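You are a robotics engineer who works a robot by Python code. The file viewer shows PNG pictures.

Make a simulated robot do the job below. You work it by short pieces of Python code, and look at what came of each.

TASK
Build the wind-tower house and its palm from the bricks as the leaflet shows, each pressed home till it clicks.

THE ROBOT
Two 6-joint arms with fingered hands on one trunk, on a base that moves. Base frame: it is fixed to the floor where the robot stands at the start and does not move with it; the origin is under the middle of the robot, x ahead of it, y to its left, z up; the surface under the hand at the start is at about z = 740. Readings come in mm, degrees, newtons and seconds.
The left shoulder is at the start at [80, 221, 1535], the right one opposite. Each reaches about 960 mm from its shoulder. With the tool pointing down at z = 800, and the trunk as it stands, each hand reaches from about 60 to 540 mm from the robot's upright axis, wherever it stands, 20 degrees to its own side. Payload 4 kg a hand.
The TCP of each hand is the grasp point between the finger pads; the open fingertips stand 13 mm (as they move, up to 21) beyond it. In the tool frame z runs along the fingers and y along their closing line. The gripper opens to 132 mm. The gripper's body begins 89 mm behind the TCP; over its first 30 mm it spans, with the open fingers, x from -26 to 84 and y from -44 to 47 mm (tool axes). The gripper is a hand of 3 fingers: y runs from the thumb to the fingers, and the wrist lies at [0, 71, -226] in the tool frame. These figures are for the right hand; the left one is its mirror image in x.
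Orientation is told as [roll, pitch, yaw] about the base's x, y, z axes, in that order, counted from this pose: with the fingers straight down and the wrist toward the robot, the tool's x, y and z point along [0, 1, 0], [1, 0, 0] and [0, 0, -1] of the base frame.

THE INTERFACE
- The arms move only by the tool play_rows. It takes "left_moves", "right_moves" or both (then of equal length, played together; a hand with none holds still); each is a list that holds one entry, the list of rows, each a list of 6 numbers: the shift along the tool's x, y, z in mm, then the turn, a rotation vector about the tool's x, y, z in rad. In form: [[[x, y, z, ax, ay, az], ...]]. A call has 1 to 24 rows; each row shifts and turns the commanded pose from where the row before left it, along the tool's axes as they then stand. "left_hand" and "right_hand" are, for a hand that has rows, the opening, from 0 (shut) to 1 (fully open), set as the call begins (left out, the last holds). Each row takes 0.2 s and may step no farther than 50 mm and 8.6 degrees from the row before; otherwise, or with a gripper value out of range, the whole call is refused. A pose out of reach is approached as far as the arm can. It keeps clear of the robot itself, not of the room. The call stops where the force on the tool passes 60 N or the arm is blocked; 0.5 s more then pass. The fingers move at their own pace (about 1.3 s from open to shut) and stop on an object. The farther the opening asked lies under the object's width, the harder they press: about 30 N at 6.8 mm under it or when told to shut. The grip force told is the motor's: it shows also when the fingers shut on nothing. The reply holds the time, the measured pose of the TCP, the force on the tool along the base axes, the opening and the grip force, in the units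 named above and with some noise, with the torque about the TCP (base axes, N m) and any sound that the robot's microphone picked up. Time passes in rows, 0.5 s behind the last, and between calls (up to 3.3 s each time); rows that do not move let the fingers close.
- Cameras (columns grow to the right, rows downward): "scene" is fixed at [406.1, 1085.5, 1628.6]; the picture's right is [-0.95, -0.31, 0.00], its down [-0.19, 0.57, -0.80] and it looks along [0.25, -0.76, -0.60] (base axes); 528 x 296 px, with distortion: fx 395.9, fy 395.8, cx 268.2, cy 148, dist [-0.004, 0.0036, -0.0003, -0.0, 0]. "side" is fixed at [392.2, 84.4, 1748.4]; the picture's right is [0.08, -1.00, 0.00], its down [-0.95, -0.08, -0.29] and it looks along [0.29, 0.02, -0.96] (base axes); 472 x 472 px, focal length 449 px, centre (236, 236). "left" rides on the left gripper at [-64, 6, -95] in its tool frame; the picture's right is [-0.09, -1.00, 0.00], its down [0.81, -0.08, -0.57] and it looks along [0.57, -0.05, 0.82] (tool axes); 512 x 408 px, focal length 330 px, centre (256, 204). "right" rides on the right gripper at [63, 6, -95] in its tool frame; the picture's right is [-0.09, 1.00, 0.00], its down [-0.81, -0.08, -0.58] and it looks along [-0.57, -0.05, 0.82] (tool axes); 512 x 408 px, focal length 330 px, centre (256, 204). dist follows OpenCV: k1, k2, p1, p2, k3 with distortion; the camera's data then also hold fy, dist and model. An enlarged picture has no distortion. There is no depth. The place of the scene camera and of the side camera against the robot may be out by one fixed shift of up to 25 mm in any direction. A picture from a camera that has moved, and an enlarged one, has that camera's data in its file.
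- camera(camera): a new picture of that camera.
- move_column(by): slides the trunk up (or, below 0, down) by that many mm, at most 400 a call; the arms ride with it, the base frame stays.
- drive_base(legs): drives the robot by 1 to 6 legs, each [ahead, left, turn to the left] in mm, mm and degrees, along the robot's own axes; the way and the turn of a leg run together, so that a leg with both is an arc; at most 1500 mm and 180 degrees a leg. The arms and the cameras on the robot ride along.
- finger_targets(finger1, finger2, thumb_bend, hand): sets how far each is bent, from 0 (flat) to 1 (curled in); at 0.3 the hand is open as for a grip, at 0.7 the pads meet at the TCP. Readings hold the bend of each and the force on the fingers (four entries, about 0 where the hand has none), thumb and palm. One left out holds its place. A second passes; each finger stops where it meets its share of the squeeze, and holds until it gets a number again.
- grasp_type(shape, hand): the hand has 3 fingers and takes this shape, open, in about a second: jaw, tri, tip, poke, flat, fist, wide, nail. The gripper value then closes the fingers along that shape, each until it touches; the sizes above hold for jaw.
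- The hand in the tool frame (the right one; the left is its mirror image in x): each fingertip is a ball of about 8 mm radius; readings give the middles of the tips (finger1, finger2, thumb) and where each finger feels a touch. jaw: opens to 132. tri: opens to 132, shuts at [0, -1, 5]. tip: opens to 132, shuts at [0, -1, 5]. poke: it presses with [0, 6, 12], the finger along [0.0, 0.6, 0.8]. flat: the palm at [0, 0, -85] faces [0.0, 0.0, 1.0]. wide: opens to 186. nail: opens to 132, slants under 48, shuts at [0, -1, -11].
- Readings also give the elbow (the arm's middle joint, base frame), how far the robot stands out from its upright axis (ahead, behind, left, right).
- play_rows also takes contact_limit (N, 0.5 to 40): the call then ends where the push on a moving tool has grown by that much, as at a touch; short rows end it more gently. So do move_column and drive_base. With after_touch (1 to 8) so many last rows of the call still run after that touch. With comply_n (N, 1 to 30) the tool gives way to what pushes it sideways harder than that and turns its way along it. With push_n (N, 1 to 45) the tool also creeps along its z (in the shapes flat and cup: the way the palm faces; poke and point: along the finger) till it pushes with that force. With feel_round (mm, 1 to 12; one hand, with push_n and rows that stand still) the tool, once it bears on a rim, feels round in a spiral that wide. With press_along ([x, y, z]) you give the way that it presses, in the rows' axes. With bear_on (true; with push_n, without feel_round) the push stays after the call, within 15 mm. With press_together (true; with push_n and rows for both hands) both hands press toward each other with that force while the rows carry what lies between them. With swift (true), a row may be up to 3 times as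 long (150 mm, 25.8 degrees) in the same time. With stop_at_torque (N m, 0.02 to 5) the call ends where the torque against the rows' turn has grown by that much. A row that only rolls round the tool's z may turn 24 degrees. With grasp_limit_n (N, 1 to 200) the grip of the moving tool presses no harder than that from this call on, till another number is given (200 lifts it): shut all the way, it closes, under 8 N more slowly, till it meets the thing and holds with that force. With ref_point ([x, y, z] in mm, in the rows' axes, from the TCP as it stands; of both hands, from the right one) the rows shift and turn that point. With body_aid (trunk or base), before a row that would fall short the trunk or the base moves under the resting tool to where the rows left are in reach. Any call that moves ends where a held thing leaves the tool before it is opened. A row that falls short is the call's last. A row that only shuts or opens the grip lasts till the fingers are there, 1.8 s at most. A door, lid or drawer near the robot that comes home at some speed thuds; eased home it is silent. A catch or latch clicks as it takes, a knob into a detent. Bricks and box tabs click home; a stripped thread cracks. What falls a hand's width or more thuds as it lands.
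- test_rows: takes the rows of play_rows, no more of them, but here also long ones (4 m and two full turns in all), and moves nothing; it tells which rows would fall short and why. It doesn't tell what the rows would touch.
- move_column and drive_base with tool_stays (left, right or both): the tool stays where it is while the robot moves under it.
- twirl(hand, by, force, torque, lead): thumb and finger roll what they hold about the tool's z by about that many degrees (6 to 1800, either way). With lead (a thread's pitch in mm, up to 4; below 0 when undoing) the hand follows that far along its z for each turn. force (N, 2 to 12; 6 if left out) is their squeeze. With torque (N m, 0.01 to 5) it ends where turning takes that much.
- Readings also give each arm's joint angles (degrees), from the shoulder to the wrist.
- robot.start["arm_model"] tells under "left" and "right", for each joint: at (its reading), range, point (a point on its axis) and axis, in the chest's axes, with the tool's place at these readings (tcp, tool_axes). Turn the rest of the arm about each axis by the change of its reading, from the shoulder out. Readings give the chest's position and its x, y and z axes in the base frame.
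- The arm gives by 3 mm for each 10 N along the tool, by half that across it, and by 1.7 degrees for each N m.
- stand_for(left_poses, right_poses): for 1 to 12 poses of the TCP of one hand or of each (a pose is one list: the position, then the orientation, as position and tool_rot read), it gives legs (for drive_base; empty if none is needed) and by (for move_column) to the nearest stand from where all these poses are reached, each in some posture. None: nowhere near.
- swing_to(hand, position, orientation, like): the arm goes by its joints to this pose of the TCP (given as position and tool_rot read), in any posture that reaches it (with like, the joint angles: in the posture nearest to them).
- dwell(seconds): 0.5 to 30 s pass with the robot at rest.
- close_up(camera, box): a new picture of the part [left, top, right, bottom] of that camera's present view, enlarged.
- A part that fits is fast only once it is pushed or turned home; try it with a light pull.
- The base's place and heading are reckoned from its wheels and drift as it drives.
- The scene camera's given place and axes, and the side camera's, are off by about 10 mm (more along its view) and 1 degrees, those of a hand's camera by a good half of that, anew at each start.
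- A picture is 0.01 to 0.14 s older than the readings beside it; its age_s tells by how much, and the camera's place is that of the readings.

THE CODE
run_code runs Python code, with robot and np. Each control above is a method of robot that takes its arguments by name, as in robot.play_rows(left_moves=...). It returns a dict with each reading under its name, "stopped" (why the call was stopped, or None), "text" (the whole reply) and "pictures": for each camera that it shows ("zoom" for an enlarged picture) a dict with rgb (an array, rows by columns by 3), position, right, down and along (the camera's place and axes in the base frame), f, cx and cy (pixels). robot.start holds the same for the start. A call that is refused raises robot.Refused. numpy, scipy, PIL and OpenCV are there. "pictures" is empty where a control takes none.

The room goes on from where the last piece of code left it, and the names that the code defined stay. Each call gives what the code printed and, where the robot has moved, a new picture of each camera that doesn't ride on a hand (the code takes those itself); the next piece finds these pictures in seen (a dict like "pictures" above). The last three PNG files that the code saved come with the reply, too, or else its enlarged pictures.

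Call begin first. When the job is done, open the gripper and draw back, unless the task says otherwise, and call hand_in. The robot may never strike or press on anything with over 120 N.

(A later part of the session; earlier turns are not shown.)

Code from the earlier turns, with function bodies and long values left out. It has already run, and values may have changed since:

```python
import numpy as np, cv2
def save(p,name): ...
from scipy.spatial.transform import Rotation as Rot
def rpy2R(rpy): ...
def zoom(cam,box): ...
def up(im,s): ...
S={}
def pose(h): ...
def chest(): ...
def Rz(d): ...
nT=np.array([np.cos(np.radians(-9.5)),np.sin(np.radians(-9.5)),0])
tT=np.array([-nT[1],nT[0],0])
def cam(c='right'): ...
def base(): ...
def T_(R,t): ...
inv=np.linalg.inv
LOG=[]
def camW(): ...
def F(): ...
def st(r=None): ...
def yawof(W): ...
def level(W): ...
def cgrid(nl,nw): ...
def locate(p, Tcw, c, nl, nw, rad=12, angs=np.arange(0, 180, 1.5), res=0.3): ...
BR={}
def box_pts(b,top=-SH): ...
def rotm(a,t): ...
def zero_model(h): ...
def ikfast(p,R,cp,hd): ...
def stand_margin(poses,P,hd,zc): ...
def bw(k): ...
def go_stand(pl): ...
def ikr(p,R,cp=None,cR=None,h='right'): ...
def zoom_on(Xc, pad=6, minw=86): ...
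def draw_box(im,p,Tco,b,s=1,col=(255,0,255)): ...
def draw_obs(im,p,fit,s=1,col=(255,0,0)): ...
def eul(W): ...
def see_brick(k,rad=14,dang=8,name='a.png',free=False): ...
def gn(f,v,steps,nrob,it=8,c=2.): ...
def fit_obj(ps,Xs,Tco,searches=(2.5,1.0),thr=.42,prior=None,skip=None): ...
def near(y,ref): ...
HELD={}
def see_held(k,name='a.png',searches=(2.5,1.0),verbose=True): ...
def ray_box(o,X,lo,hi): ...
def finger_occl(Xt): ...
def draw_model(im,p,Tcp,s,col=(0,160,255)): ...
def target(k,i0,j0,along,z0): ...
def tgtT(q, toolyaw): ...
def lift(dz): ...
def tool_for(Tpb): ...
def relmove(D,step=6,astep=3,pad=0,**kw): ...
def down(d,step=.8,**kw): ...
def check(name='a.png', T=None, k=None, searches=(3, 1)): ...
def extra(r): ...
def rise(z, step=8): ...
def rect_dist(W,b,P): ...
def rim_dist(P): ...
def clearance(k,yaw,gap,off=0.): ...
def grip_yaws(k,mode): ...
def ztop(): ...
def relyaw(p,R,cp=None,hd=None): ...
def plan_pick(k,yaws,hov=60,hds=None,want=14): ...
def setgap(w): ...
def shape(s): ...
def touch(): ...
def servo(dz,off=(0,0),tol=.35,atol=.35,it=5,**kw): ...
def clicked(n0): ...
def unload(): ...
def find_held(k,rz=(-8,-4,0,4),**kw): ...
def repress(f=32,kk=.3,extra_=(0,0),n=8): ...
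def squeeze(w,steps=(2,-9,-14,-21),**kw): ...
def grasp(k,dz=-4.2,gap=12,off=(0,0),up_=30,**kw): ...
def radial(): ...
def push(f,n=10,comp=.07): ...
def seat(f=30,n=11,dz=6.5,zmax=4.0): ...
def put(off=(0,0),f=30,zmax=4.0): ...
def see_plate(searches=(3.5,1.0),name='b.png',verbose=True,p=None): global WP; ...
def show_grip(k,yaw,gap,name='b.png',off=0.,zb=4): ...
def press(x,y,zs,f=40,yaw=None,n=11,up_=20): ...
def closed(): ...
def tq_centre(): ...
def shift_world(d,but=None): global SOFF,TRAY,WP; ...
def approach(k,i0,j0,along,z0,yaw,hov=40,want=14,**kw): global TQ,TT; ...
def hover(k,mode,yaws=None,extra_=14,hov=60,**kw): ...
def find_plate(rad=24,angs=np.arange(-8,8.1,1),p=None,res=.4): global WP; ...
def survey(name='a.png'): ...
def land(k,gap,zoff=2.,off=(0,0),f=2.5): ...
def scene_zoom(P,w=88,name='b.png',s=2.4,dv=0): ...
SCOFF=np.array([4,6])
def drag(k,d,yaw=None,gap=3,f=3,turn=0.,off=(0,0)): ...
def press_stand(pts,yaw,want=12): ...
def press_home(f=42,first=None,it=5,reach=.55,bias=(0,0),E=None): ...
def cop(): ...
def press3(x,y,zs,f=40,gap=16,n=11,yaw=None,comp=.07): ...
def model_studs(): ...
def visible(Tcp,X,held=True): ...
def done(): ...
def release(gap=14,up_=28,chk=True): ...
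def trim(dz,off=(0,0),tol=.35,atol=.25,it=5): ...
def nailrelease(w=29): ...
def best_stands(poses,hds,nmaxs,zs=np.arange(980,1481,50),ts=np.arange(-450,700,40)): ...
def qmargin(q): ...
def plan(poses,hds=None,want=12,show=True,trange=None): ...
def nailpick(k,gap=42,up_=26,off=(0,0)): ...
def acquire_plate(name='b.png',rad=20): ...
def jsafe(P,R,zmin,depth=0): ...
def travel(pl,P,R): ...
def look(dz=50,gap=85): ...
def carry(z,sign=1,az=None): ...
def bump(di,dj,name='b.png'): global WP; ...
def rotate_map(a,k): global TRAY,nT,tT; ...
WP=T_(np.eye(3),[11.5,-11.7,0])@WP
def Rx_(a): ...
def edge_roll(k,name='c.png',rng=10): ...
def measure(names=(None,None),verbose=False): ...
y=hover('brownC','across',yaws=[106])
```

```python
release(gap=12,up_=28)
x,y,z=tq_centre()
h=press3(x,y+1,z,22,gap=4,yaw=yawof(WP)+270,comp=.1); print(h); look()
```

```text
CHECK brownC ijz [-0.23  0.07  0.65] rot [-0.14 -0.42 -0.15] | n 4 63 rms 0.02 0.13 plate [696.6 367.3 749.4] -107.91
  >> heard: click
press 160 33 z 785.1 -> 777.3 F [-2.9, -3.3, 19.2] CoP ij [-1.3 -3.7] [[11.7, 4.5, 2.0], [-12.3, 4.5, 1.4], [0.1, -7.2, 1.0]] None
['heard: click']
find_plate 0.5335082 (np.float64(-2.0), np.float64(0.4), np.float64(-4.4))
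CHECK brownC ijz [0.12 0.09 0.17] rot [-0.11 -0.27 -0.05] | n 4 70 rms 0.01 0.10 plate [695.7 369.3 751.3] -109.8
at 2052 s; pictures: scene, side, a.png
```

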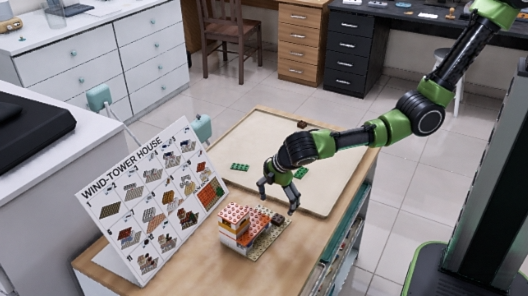

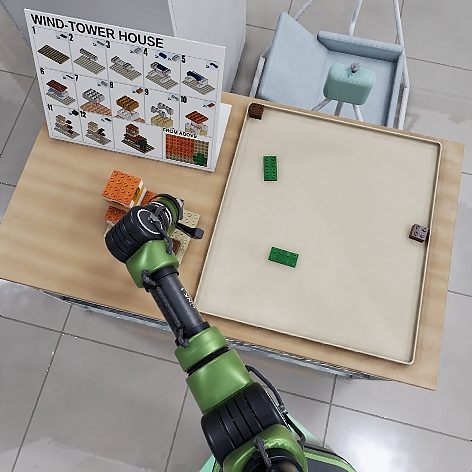

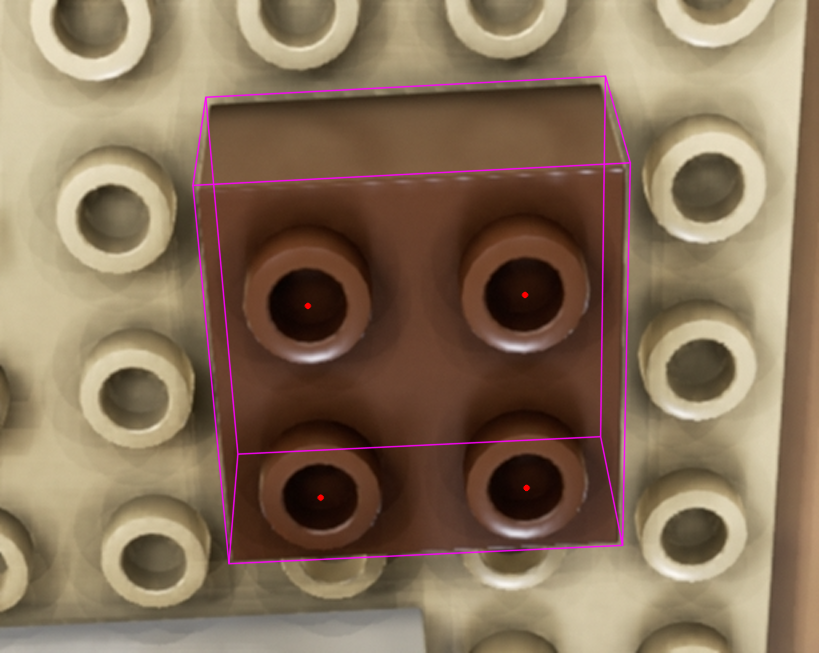

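```python
done()
y=hover('brownB','across',yaws=[160]); print(y,clearance('brownB',y,44))
drag('brownB',(tT*50)[:2],yaw=y,turn=0)
see_brick('brownB',rad=26,dang=25)
print([(round(yy),clearance('brownB',yy,44)) for yy in yawof(bw('brownB'))+np.array([0,90,180,270])])
```

```text
placed ['w8', 'w4', 'w6', 'w5', 'blue', 'w3', 'barch', 'or8C', 'or8B', 'or8A', 'w1', 'w2', 'yelA', 'yelB', 'archA', 'archB', 'or4A', 'or4B', 'brownC']
 yaw 160 margin 14.5 n 71 t -410 hd 76.7 zc 1432
pos [734.0, -362.8, 826.4] [0.1, 0.1, 160.1] F [-0.2, 0.3, 0.3] T [0.0, -0.01, -0.05] w 84.9 gf 0.1 
brownB seen [ 724.  -368.9  768.1] [ 0.   -0.   67.79] n 2 rms 0.000 score 0.37
drift [-11.4  -9.2   0.4] SOFF [-19.5 -69.8   0. ]
160 (6.529496374508936, 'rim')
pos [724.7, -367.4, 783.5] [-0.4, -0.3, 159.6] F [-0.5, -0.1, 1.5] T [0.01, 0.05, 0.0] w 2.3 gf 0.1 stopped in row 10 (right hand): the force on the tool changed by as much as was asked; the commanded pose now lies on the row's line, as far along as the tool got
pos [735.6, -318.4, 783.2] [-0.1, -0.3, 159.7] F [-0.1, -0.5, 2.5] T [-0.05, 0.06, -0.01] w 3.1 gf 0.1 None
brownB seen [ 730.2 -328.3  768.4] [ 0.   -0.   67.89] n 2 rms 0.000 score 0.38
brownB seen [ 715.3 -322.3  768.7] [-0.01  0.04 67.9 ] n 4 rms 0.030 score 0.68
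[(68, (28.27171096262888, 'rim')), (158, (51.662811194662915, 'rim')), (248, (25.870788603532212, 'rim')), (338, (39.905448742752625, 'rim'))]
at 2078 s; pictures: scene, side, a.png
```

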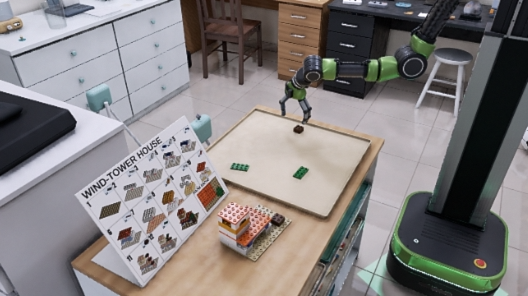

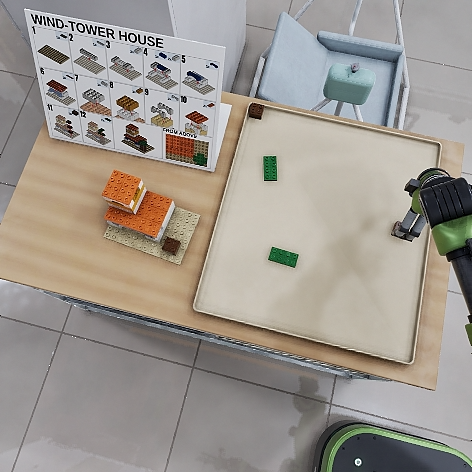

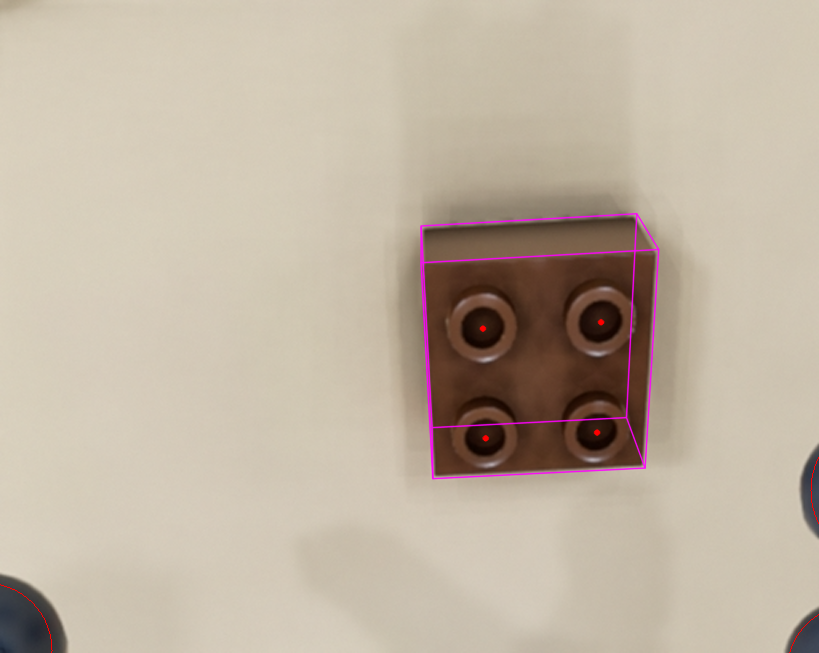

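```python
WP=T_(np.eye(3),[6,5,0])@WP
HELD.update(mode='across',w=32,yaw=158)
grasp('brownB',dz=-4.5,gap=12,steps=(2,-7,-12,-18))
approach('brownB',9,1,'i',19.2,yawof(WP)+270,hov=45)
measure()
```

```text
brownB seen [ 715.5 -322.5  767.2] [ 0.03  0.   67.74] n 4 rms 0.018 score 0.69
brownB seen [ 716.6 -321.6  767.6] [ 0.01 -0.06 67.72] n 4 rms 0.021 score 0.69
brownB seen [ 715.5 -321.9  767.1] [ 0.05 -0.05 67.73] n 4 rms 0.031 score 0.67
before closing [-0.2  0.4 -3.2]
  ask 34 w 34.8 gf 0.0 Fz 0.4 [[12.2, 24.4, 4.0], [-11.7, 26.5, 6.1], [-0.4, -26.7, 3.9]]
  ask 25 w 28.9 gf 19.5 Fz -1.2 [[11.9, 22.1, 4.8], [-11.8, 22.3, 4.5], [-0.5, -21.1, 3.8]]
  ask 20 w 28.9 gf 30.2 Fz -1.1 [[11.9, 22.1, 4.8], [-11.8, 21.4, 4.6], [-0.5, -21.1, 3.8]]
  ask 14 w 28.9 gf 29.7 Fz -0.4 [[11.9, 22.1, 4.8], [-11.8, 21.4, 4.6], [-0.5, -21.1, 3.8]]
brownB held: in tool [-0.43  1.21 -4.23] world [ 714.7 -321.4  768. ] [-2.27 -0.09 66.97] n 4 rms 0.022 sd [0.07 0.01 0.1  0.13 0.13 0.06]
pos [716.7, -321.7, 794.4] [0.0, 0.1, 157.8] F [-0.7, 0.4, -0.2] T [0.0, -0.01, 0.01] w 28.9 gf 30.4 None
brownB held: in tool [-0.43  1.22 -4.21] world [ 715.7 -320.8  798.6] [-2.31 -0.06 66.97] n 4 rms 0.013 sd [0.07 0.01 0.1  0.13 0.13 0.06]
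plan margin 15.7 n 72 t -210 hd 77.1 zc 1433 | now n 72 t -422 zc 1433
pos [667.5, 204.6, 830.1] [-0.3, -2.3, 161.4] F [0.0, 0.8, -0.6] T [-0.02, 0.0, -0.02] w 28.9 gf 29.7 None
brownB held: in tool [-0.52 -0.03 -4.18] world [667.8 205.  834.3] [ 1.62 -0.64 70.61] n 4 rms 0.029 sd [0.07 0.01 0.1  0.13 0.13 0.06]
find_plate 0.46850783 (np.float64(0.0), np.float64(-2.8000000000000003), np.float64(8.0))
plate [699.8 365.9 750.1] [  -0.09   -0.01 -110.05] n 44 / 52 rms 0.099 sd [0.02 0.02 0.03 0.02 0.02 0.01]
plate shift [ 9.   0.6 -1.2]
err ijz [ 1.99 -7.02 45.8 ] rot [-1.6   0.61  0.68] | n 4 43 rms 0.03 0.10 inhand [-0.5 -0.  -4.2]
at 2102 s; pictures: scene, side, a.png, b.png
```

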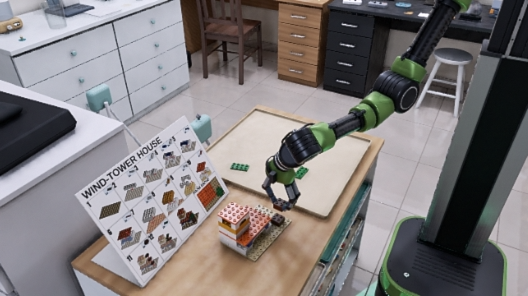

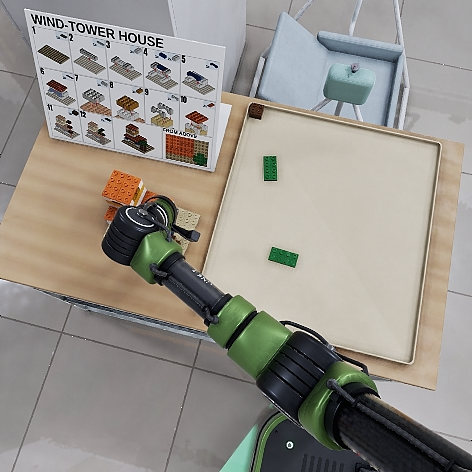

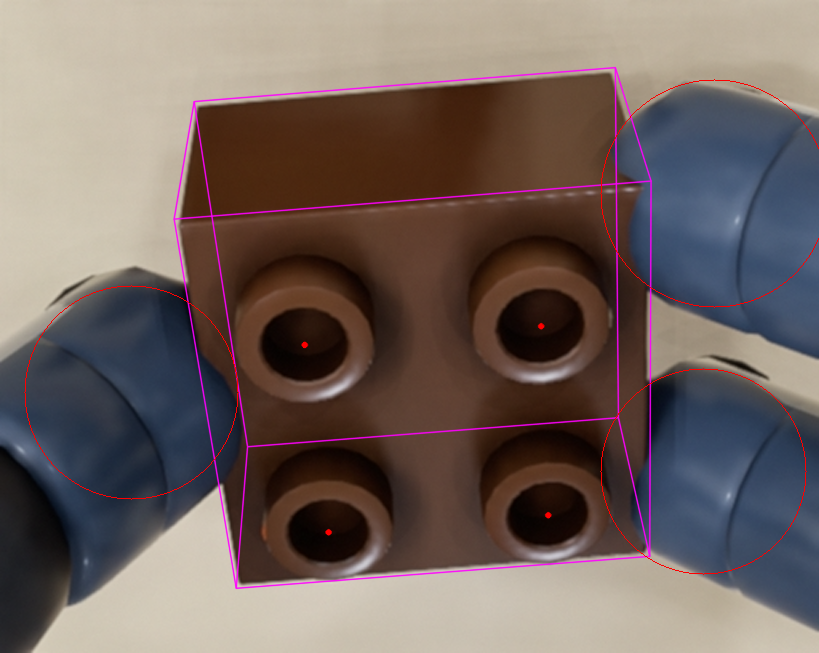

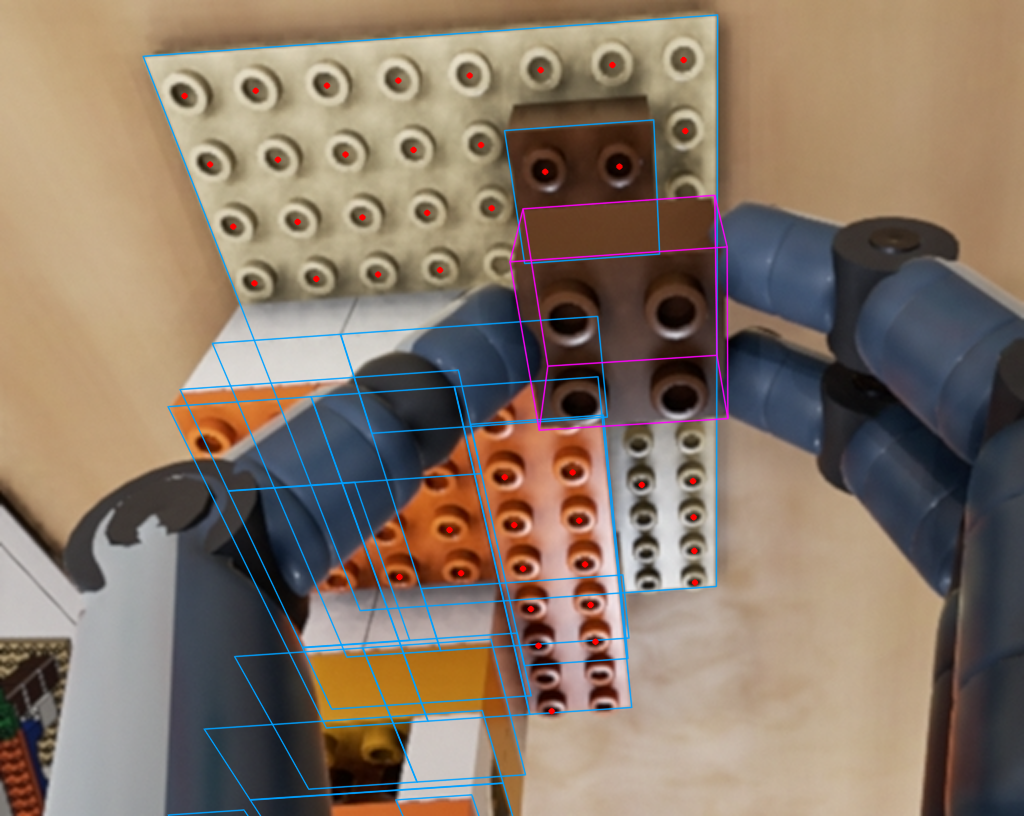

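```python
servo(32,tol=1.5,it=2)
ok=put(f=17)
```

```text
err ijz [ 2.11 -7.07 45.8 ] rot [-1.57  0.65  0.69] | n 4 43 rms 0.02 0.10 inhand [-0.5 -0.  -4.2] 
err ijz [ 0.74  0.24 32.82] rot [-0.35 -0.24 -0.17] | n 4 49 rms 0.03 0.09 inhand [-0.5 -0.  -4.2] 
err ijz [ 0.72  0.2  32.82] rot [-0.33 -0.24 -0.19] | n 4 49 rms 0.03 0.09 inhand [-0.5 -0.1 -4.2] 
err ijz [ 0.57 -1.29 13.23] rot [ 0.11  0.05 -0.16] | n 4 51 rms 0.03 0.10 inhand [-0.5 -0.1 -4.2] 
err ijz [ 0.21  0.57 13.72] rot [ 0.1  -0.07  0.29] | n 4 52 rms 0.03 0.13 inhand [-0.5 -0.1 -4.2] 
err ijz [ 0.19  0.56 13.72] rot [ 0.09 -0.08  0.3 ] | n 4 53 rms 0.03 0.11 inhand [-0.5 -0.1 -4.2] 
err ijz [-1.62  0.16  6.25] rot [ 0.06 -0.06 -0.17] | n 4 51 rms 0.03 0.12 inhand [-0.5 -0.1 -4.2] 
err ijz [0.58 0.5  7.07] rot [ 0.08 -0.07 -0.23] | n 4 49 rms 0.03 0.15 inhand [-0.5 -0.1 -4.2] 
err ijz [0.2  0.2  6.21] rot [-0.26  0.23  0.29] | n 4 50 rms 0.04 0.12 inhand [-0.5 -0.1 -4.2] 
err ijz [-0.11  0.13  2.9 ] rot [-0.29  0.82  0.16] | n 4 50 rms 0.02 0.11 inhand [-0.5 -0.2 -4.3] 
  >> heard: click
pos [673.9, 205.1, 782.0] [-0.2, -0.7, 161.0] F [1.3, -1.3, 16.0] T [-0.02, -0.05, 0.0] w 29.2 gf 29.7 None
err ijz [-0.19  0.13 -0.22] rot [-0.36  0.46  0.17] | n 4 50 rms 0.02 0.11 inhand [-0.5 -0.6 -5.4] 
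click
at 2112 s; pictures: scene, side, b.png
```

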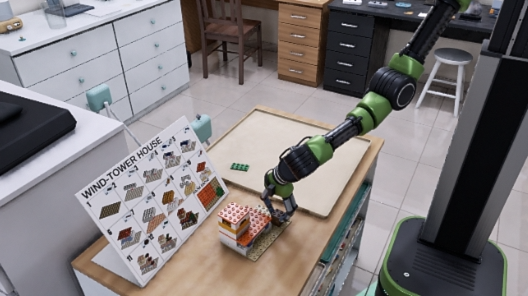

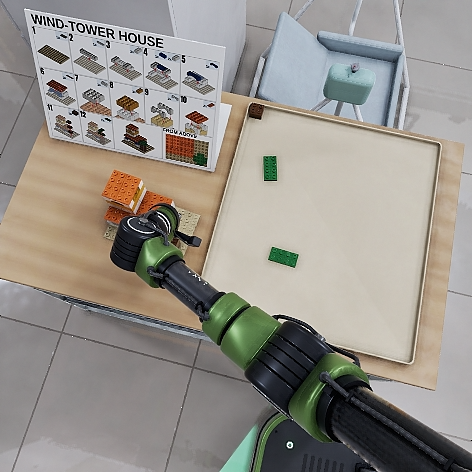

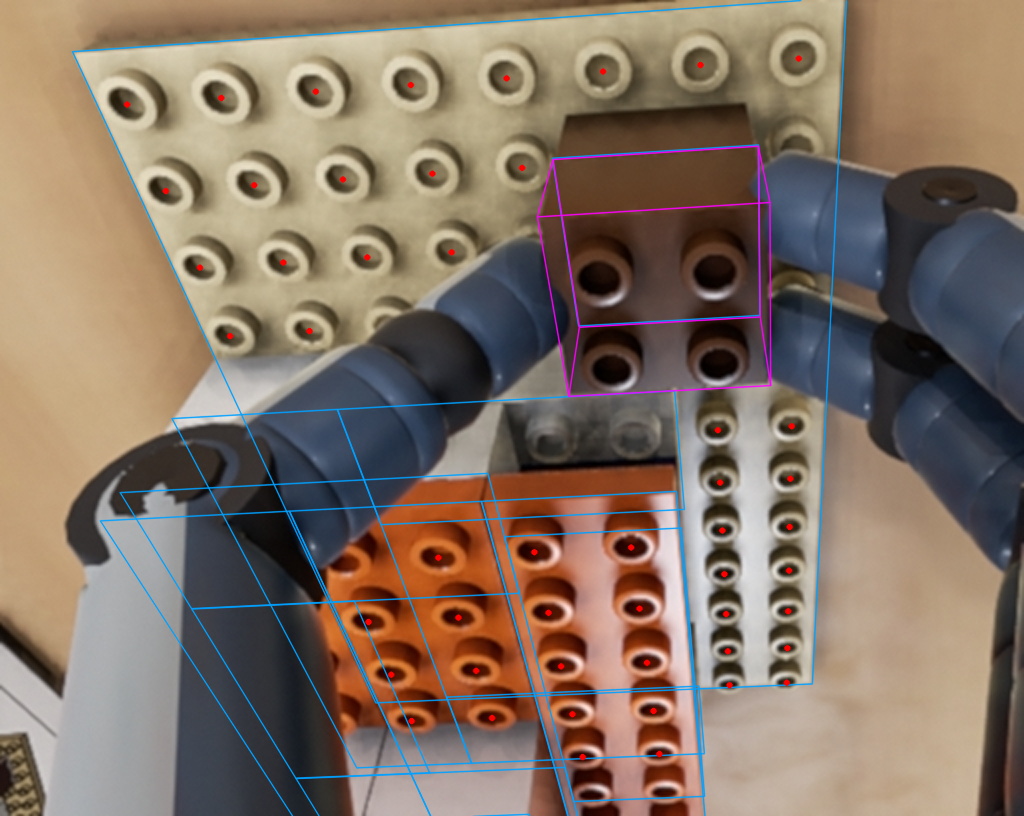

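```python
release(gap=12,up_=28); done()
print(SCOFF)
def ray(p,u,v):
    d=np.array(p['right'])*(u-p['cx'])/p['f']+np.array(p['down'])*(v-p['cy'])/p['f']+np.array(p['along']); return np.array(p['position'],float),d/np.linalg.norm(d)
def tri(a,b):
    o1,d1=ray(seen['scene'],*a); o2,d2=ray(seen['side'],*b); s=np.linalg.lstsq(np.c_[d1,-d2],o2-o1,rcond=None)[0]; return (o1+s[0]*d1+o2+s[1]*d2)/2,np.linalg.norm(o1+s[0]*d1-o2-s[1]*d2)
def onz(u,v,z):
    o,d=ray(seen['side'],u,v); return o+d*(z-o[2])/d[2]
n0_=np.array([np.cos(np.radians(-10.5)),np.sin(np.radians(-10.5)),0]); t0_=np.array([-n0_[1],n0_[0],0])
B=onz(256,111,765)
for nm,P in (('leaflet top right',tri((184,116),(226,46))),('leaflet bottom right',tri((228,193),(215,171))),('swing top',tri((202,117),(354,67)))):
    print(nm,P[0].round(),round(P[1]),'rel n,t',round((P[0]-B)@n0_),round((P[0]-B)@t0_))
print(B,onz(232,105,745),(onz(232,105,745)-B)@t0_)
p=robot.close_up(camera='side',box=[190,40,330,180])['pictures']['zoom']; save(up(p['rgb'],2),'b.png')
```

```text
CHECK brownB ijz [-0.04  0.12  0.04] rot [-0.16  0.12  0.04] | n 4 63 rms 0.02 0.14 plate [697.3 366.1 750.5] -109.87
placed ['w8', 'w4', 'w6', 'w5', 'blue', 'w3', 'barch', 'or8C', 'or8B', 'or8A', 'w1', 'w2', 'yelA', 'yelB', 'archA', 'archB', 'or4A', 'or4B', 'brownC', 'brownB']
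[4 6]
leaflet top right [1009.  156.  977.] 40 rel n,t -27 66
leaflet bottom right [865. 178. 700.] 30 rel n,t -172 61
swing top [1126. -150.  776.] 61 rel n,t 144 -214
[1022.94875247   86.31813118  765.        ] [1048.27553315  148.93226008  745.        ] 66.18108870810454
at 2117 s; pictures: scene, side, a.png, b.png
```

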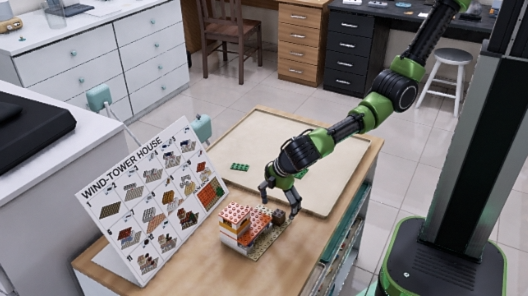

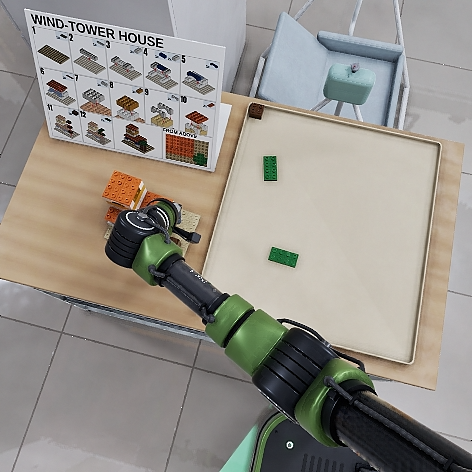

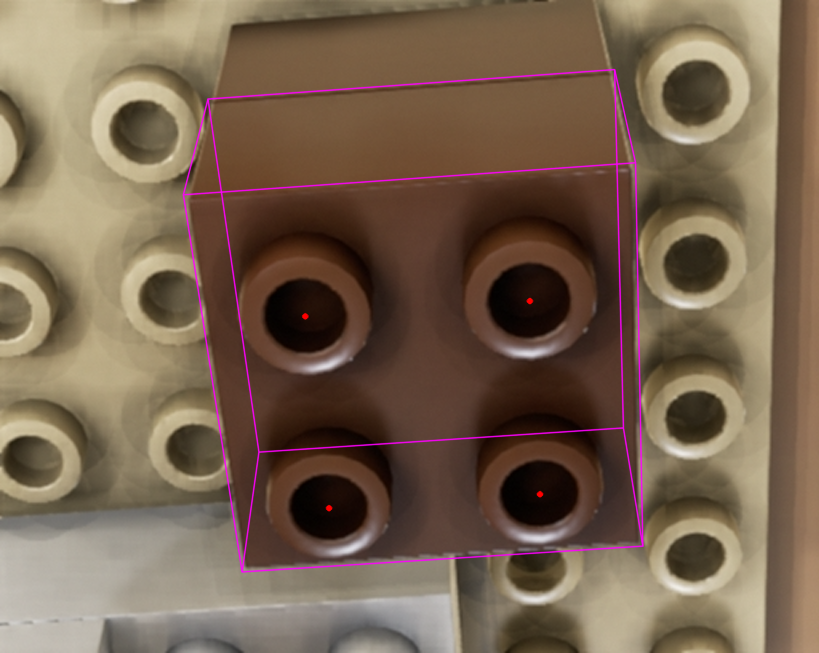

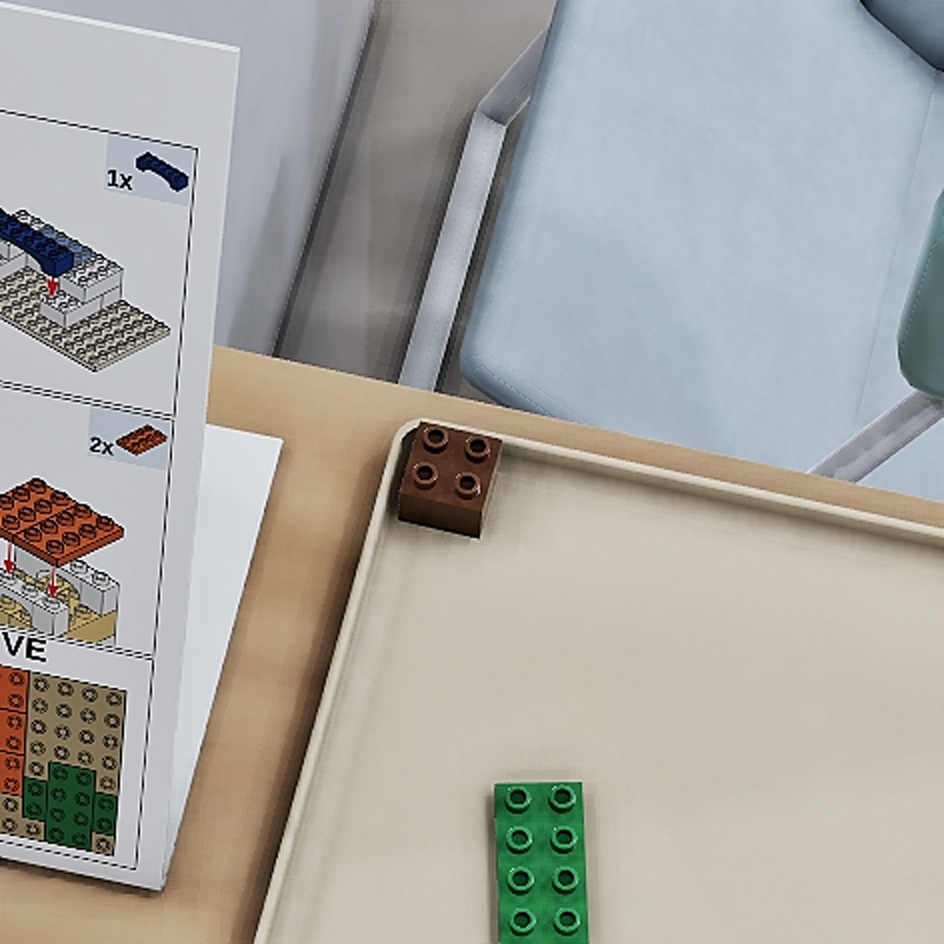

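```python
c=bw('brownA')[:3,3]; print(c.round(),round(yawof(bw('brownA'))),c@nT,c@tT,base(),bw('grA')[:3,3]@nT,bw('grA')[:3,3]@tT)
def leafdist(P,R):
    E=[np.r_[c[:2],0]+nT*(-172+145*s)+tT*62+np.array([0,0,745+265*s]) for s in np.linspace(0,1,30)]; E=np.array(E)
    w=P+R@[0,71,-226]; d1=np.linalg.norm(E-w,axis=1).min()-75
    d2=min(np.linalg.norm(E-(P+R@[0,y_,z_]),axis=1).min()-48 for y_,z_ in((0,-100),(0,-130),(15,-160),(40,-190)))
    return round(d1),round(d2)
for yw in (168,185,200,215):
    for lean in (0,7,12):
        R=rotm(nT,np.radians(lean))@rpy2R([0,0,yw])
        pl=plan([(c+[0,0,10],R),(c+[0,0,50],R),(c-nT*70-tT*80+[0,0,10],R),(c-nT*70-tT*80+[0,0,70],R)],trange=(-450,300),show=False)
        print(yw,lean,'top leans t by',round((R@[0,0,-226])@tT),'clear',leafdist(c+[0,0,12],R),np.round(pl,1))
```

```text
[1037.   18.  768.] 79 1008.5550745104703 242.25842767370733 [  26.5 -219.1   76.9] 866.7385289763199 170.34510535814096
168 0 top leans t by 0 clear (-2, 15) [   7.   125.7 -170.    76.9 1180. ]
168 7 top leans t by -28 clear (22, 38) [   8.9  125.7 -170.    76.9 1230. ]
168 12 top leans t by -47 clear (40, 54) [  11.3  125.7 -210.    76.9 1180. ]
185 0 top leans t by 0 clear (15, 27) [   8.5  125.7  150.    76.9 1380. ]
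185 7 top leans t by -28 clear (40, 50) [   8.1  125.7  110.    76.9 1380. ]
185 12 top leans t by -47 clear (58, 62) [   7.8  125.7  110.    76.9 1380. ]
200 0 top leans t by 0 clear (29, 36) [  14.   125.7   70.    76.9 1330. ]
200 7 top leans t by -28 clear (55, 53) [  13.5  125.7   30.    76.9 1330. ]
200 12 top leans t by -47 clear (73, 66) [  12.5  125.7  -10.    76.9 1330. ]
215 0 top leans t by 0 clear (41, 40) [  14.2  125.7  -50.    76.9 1280. ]
215 7 top leans t by -28 clear (67, 57) [  15.1  125.7  -50.    76.9 1280. ]
215 12 top leans t by -47 clear (85, 67) [  12.3  125.7  -90.    76.9 1280. ]
at 2117 s; pictures: none, as the robot has not moved
```

```python
RA=rotm(nT,np.radians(4))@rpy2R([0,0,205]); print(leafdist(c+[0,0,12],RA))
ps=[(c+[0,0,10],RA),(c+[0,0,50],RA),(c-nT*45-tT*135+[0,0,10],RA),(c-nT*45-tT*135+[0,0,70],RA)]
best=max((stand_margin(ps,110*nT+t*tT,base()[2],zc),110,t,base()[2],zc) for t in range(-200,160,20) for zc in range(1180,1460,30)); print(best)
travel(best,c-nT*40-tT*75+[0,0,65],RA); shape('jaw'); setgap(85); st(); print(S['right_elbow'],S['right_joint angles'])
p=cam(); im=up(p['rgb'],2); draw_box(im,p,inv(camW())@bw('brownA'),BR['brownA'],2); save(im,'b.png')
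```

```text
(48, 47)
(np.float64(15.208859306078462), 110, 40, np.float64(76.9), 1270)
pos [981.1, -46.0, 834.3] [-3.1, 2.1, -154.9] F [-0.5, -0.8, 0.6] T [0.01, 0.01, 0.0] w 86.9 gf 0.0 
[584.0, -19.1, 981.7] [89.3, 34.1, 0.0, 75.1, 27.3, -76.4, 144.5]
at 2157 s; pictures: scene, side, b.png
```

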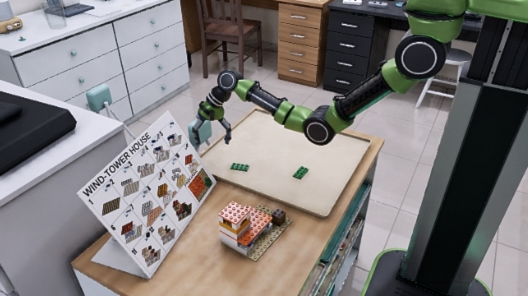

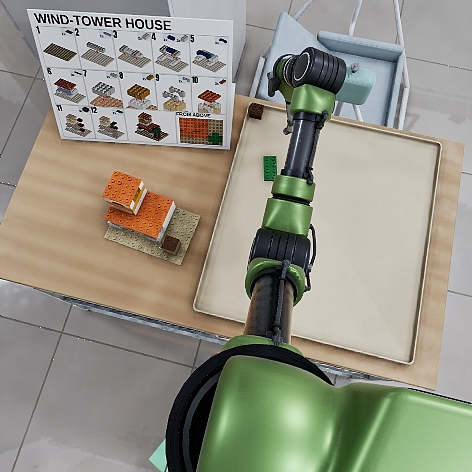

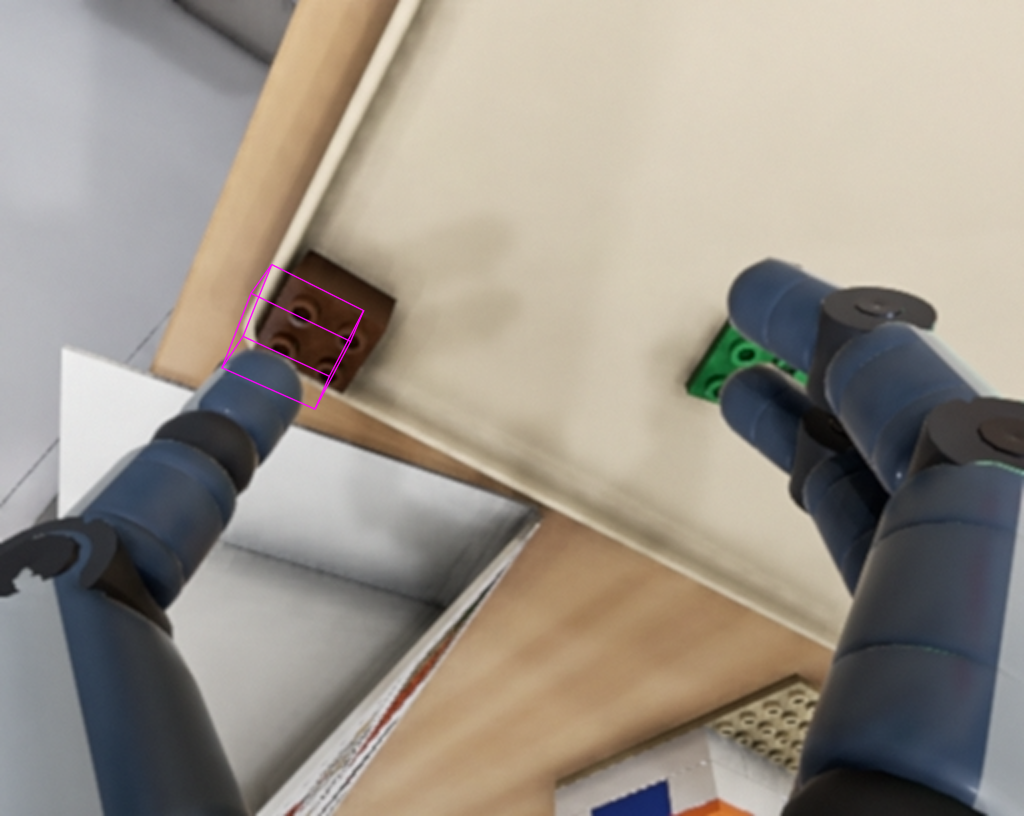

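```python
import re
for t in LOG[-22:]:
    L=t.split('\n'); keep=[l for l in L if l.startswith(('heard','stopped','time','right_position','right position','right_wrist_force','right wrist_force')) or 'stopped' in l]
    print(' | '.join(keep)[:260] if keep else t[:200].replace('\n',' | '))
a=robot.start['pictures']['side']['rgb']; b=seen['side']['rgb']
save(np.hstack([up(a[0:280,10:290],3),up(b[0:280,10:290],3)]),'a.png')
p=robot.close_up(camera='scene',box=[60,90,330,296])['pictures']['zoom']; save(up(p['rgb'],2),'b.png')
```

```text
time_s: 2106.6 | right_position: [674.1, 203.9, 791.6] | right_wrist_force: [-0.3, 0.3, -0.8]
time_s: 2107.3 | right_position: [673.8, 204.5, 791.4] | right_wrist_force: [0.8, 0.1, 0.1]
time_s: 2110.0 | right_position: [673.8, 204.7, 786.7] | right_wrist_force: [1.0, 0.5, 1.9] | stopped in row 10 (right hand): the force on the tool changed by as much as was asked; the commanded pose now lies on the row's line, as far along as the tool got
time_s: 2112.4 | right_position: [673.9, 205.1, 782.0] | right_wrist_force: [1.3, -1.3, 16.0] | heard: click
time_s: 2113.8 | right_position: [672.5, 203.3, 783.8] | right_wrist_force: [-0.2, 0.1, 2.2]
time_s: 2115.0 | right_position: [671.8, 203.5, 783.7] | right_wrist_force: [0.9, 0.4, 0.3]
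time_s: 2116.5 | right_position: [672.0, 204.4, 810.6] | right_wrist_force: [0.6, 0.8, -0.1]
time_s: 2117.3 | right_position: [672.0, 204.4, 810.6] | right_wrist_force: [-0.5, 1.3, 0.1]
time_s: 2119.1 | right_position: [670.9, 205.1, 915.2] | right_wrist_force: [-0.1, -0.2, 0.6]
time_s: 2123.1 | right_position: [574.4, 112.5, 1074.7] | right_wrist_force: [-0.5, 0.0, 0.3]
time_s: 2128.5 | right_position: [593.3, 221.3, 1114.1] | right_wrist_force: [-0.2, 1.1, -0.9]
time_s: 2133.7 | right_position: [668.1, 220.1, 1164.8] | right_wrist_force: [0.2, -0.1, -0.2]
time_s: 2139.0 | right_position: [688.2, 145.0, 1127.2] | right_wrist_force: [0.1, -0.1, 1.2]
time_s: 2144.3 | right_position: [595.1, 113.9, 1078.1] | right_wrist_force: [-0.2, 0.5, 0.5]
time_s: 2145.6 | right_position: [573.9, 117.0, 1078.4] | right_wrist_force: [0.2, -0.7, 0.2]
time_s: 2147.7 | right_position: [666.7, 340.5, 1079.3] | right_wrist_force: [-0.9, -0.2, 0.1]
time_s: 2150.2 | right_position: [667.4, 343.1, 916.8] | right_wrist_force: [-0.1, -1.3, 0.2]
time_s: 2154.1 | right_position: [983.3, -41.3, 909.6] | right_wrist_force: [-0.1, -0.3, 0.3]
time_s: 2154.8 | right_position: [981.5, -47.1, 914.9] | right_wrist_force: [0.5, 0.3, -0.1]
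time_s: 2156.6 | right_position: [981.2, -45.9, 834.4] | right_wrist_force: [0.1, 0.3, -0.6]
time_s: 2157.1 | right_position: [981.1, -46.0, 834.3] | right_wrist_force: [0.6, 0.2, 0.1]
time_s: 2157.3 | right_position: [981.1, -46.0, 834.3] | right_wrist_force: [-0.5, -0.8, 0.6]
at 2157 s; pictures: a.png, b.png
```

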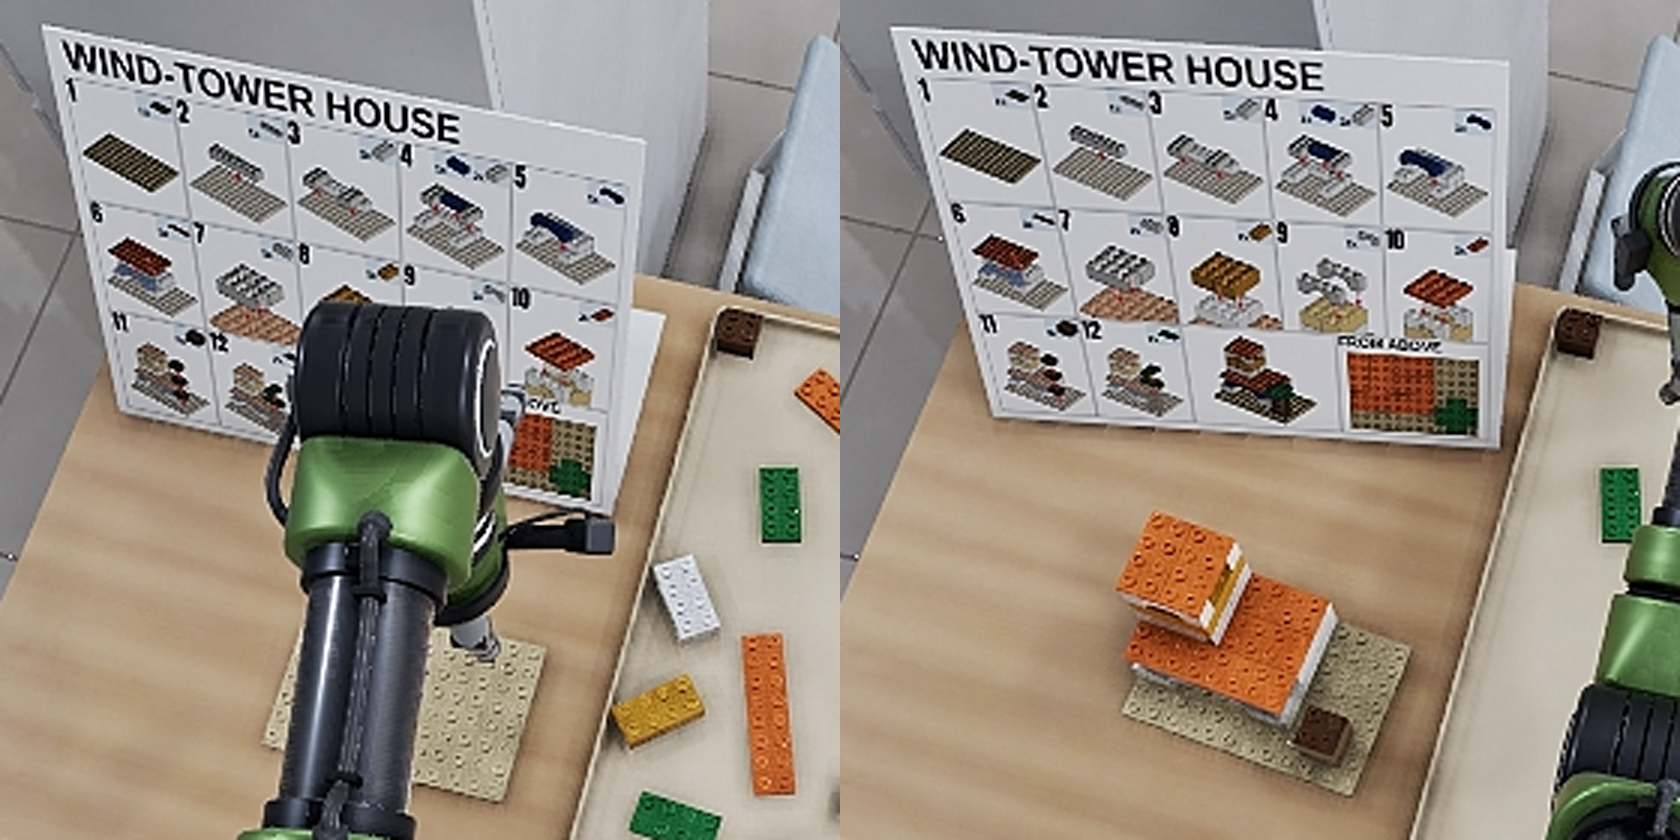

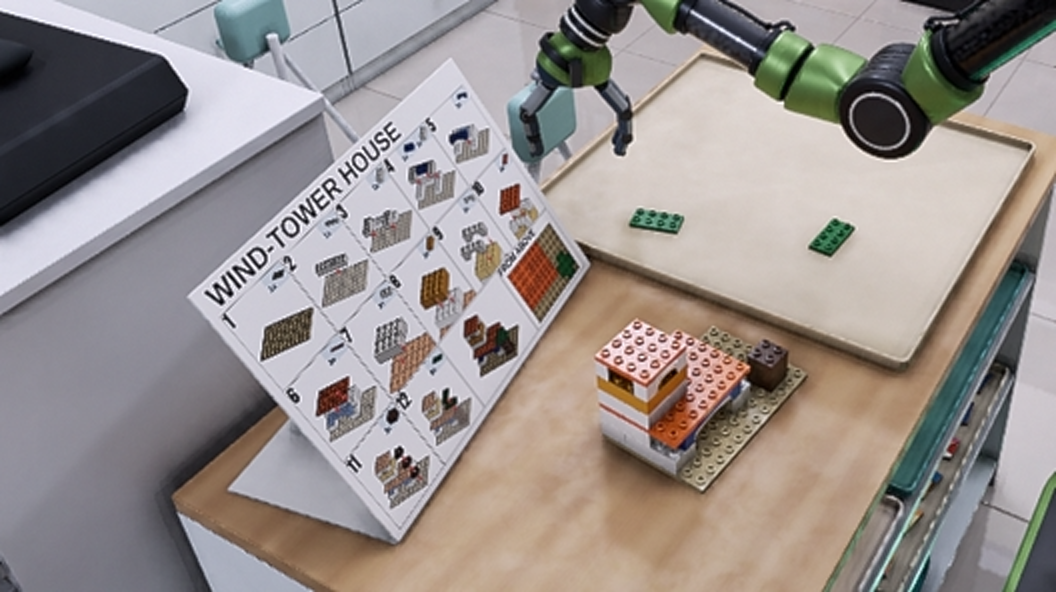

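```python
def hray(u,v,T=None):
    T=camW() if T is None else T; d=T[:3,:3]@[(u-256)/330.1,(v-204)/330.1,1]; return T[:3,3],d/np.linalg.norm(d)
def honz(u,v,z):
    o,d=hray(u,v); return o+d*(z-o[2])/d[2]
Ff=honz(541/2,511/2,743); Fr=honz(62/2,346/2,743); print('foot front right',Ff.round(),'rear right',Fr.round(),'depth',np.linalg.norm(Fr-Ff).round())
nL=(Fr-Ff)/np.linalg.norm(Fr-Ff); tL=np.array([-nL[1],nL[0],0]); print('leaflet depth dir',np.degrees(np.arctan2(nL[1],nL[0])),'table n',np.degrees(np.arctan2(nT[1],nT[0])))
for uv in ((400,655),(262,812)):
    o,d=hray(uv[0]/2,uv[1]/2); P=o+d*((Ff-o)@tL)/(d@tL); print('edge pt',P.round(),'tilt',np.degrees(np.arctan2((P-Ff)@nL,P[2]-Ff[2])))
a=honz(200/2,265/2*0+330/2,744); 
for nm,(u0,v0),(u1,v1) in (('BR',(213.5,171),(229.5,150)),('BL',(49.5,137.5),(61.5,139)),('foot RR',(231.7,105),(235.3,83))):
    d=onz(u1,v1,743)-onz(u0,v0,743); print(nm,'moved n,t',round(d@n0_),round(d@t0_))
d0=onz(213.5,171,743)-onz(49.5,137.5,743); d1=onz(229.5,150,743)-onz(61.5,139,743); print(np.linalg.norm(d0),np.linalg.norm(d1),np.degrees(np.arctan2(d1[1],d1[0])-np.arctan2(d0[1],d0[0])))
see_brick('brownA',rad=22,dang=8,name='c.png')
p=zoom('right',[90,200,330,391]); save(up(p['rgb'],2),'b.png')
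```

```text
foot front right [926.  75. 743.] rear right [1117.   61.  743.] depth 191.0
leaflet depth dir -4.303294071714252 table n -12.5
edge pt [975.  71. 824.] tilt 31.071386582602408
edge pt [1002.   69.  874.] tilt 30.033249976601514
BR moved n,t 65 -23
BL moved n,t 4 -31
foot RR moved n,t 66 8
423.0583901992907 422.40384566968055 8.401530936147473
brownA seen [1027.6    7.4  768.8] [-0.01  0.03 75.44] n 3 rms 0.021 score 0.53
at 2157 s; pictures: c.png, b.png
```

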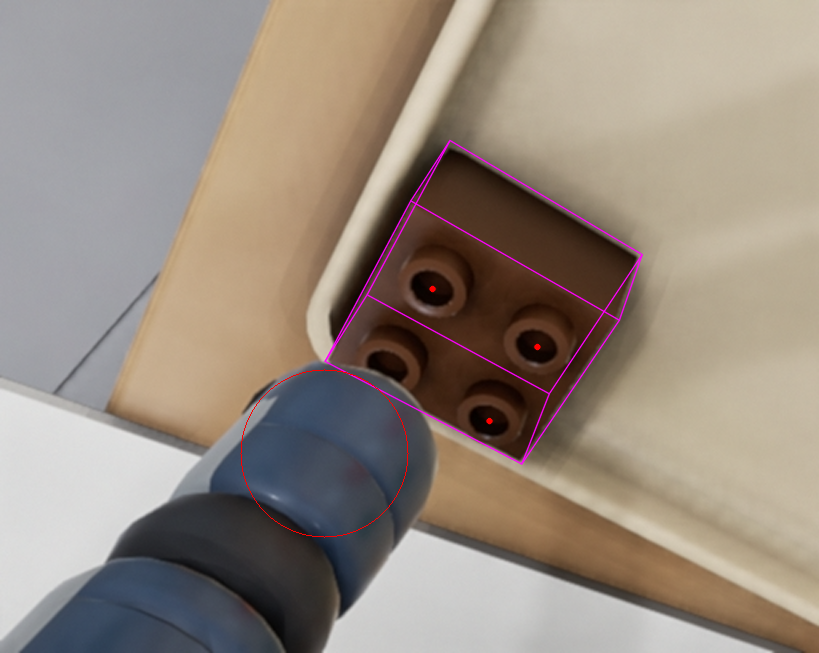

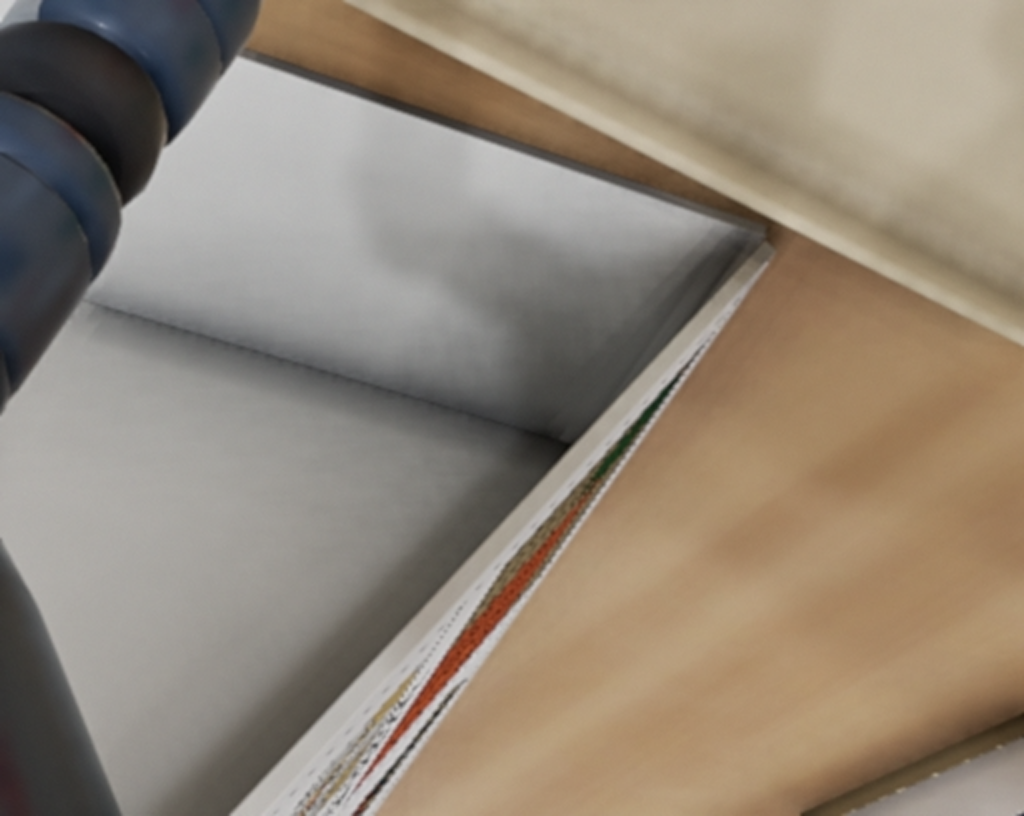

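```python
ez=np.array([0,0,1.]); uL=nL*np.sin(np.radians(30))+ez*np.cos(np.radians(30)); mL=-nL*np.cos(np.radians(30))+ez*np.sin(np.radians(30))
aa=np.radians(65); zt=-uL*np.cos(aa)+tL*np.sin(aa); RL=np.c_[np.cross(mL,zt),mL,zt]
PG=Ff+uL*115+tL*16
PG1=PG+(-nT*63+tT*22); RL1=Rz(-8.4)@RL
cp=chest()[0]; hd=base()[2]
for P,R in ((PG-zt*100,RL),(PG-zt*45,RL),(PG,RL),(PG1,RL1),(PG1-RL1[:,2]*70,RL1)):
    q=ikfast(P,R,cp,hd); print(P.round(),q.round(),round(qmargin(q)),'cam',(P+R@[90,6,-95]).round(),'wrist',(P+R@[0,71,-226]).round())
from scipy.spatial.transform import Slerp
p0,R0_=pose('right'); sl=Slerp([0,1],Rot.from_matrix([R0_,RL]))
for s in np.linspace(0,1,7):
    P=p0+(PG-zt*100-p0)*s; R=sl(s).as_matrix(); q=ikfast(P,R,cp,hd)
    pts=np.array([P+R@v for v in ([0,0,16],[0,60,0],[0,-60,0],[100,6,-95],[0,71,-226])])
    print(round(s,2),q.round(),round(qmargin(q)),'min z',pts[:,2].min().round(),'t to edge',((pts-Ff)@tL).round())
```

```text
[999.  -5. 879.] [  97.   58.    0.   19.   55.  -72. -172.] -3 cam [ 964. -127.  846.] wrist [ 970. -209.  997.]
[991.  45. 859.] [  93.   48.    0.   36.   53.  -73. -164.] 3 cam [956. -77. 826.] wrist [ 962. -158.  977.]
[985.  87. 843.] [  90.   43.    0.   42.   52.  -71. -161.] 5 cam [950. -35. 810.] wrist [ 956. -117.  961.]
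[928. 122. 843.] [  88.   24.    0.   75.   46.  -72. -143.] 18 cam [876.   6. 810.] wrist [870. -75. 961.]
[929.  56. 868.] [  94.   27.    0.   74.   48.  -78. -145.] 16 cam [876. -59. 835.] wrist [ 870. -140.  986.]
0.0 [ 88.  34.   0.  75.  27. -75. 145.] 16 min z 818.0 t to edge [-115. -146.  -87. -212. -166.]
0.17 [ 90.  39.   0.  67.  31. -77. 154.] 10 min z 826.0 t to edge [-106. -132.  -87. -223. -187.]
0.33 [ 92.  43.   0.  59.  35. -78. 163.] 4 min z 835.0 t to edge [ -96. -119.  -86. -229. -209.]
0.5 [ 93.  47.   0.  50.  39. -77. 170.] -2 min z 844.0 t to edge [ -87. -106.  -85. -230. -231.]
0.67 [ 95.  51.   0.  40.  44. -76. 177.] -6 min z 848.0 t to edge [ -78.  -95.  -83. -226. -251.]
0.83 [  96.   55.    0.   30.   49.  -74. -177.] -6 min z 848.0 t to edge [ -69.  -84.  -79. -217. -267.]
1.0 [  97.   58.    0.   19.   55.  -72. -172.] -3 min z 838.0 t to edge [ -60.  -75.  -75. -203. -279.]
at 2157 s; pictures: none, as the robot has not moved
```

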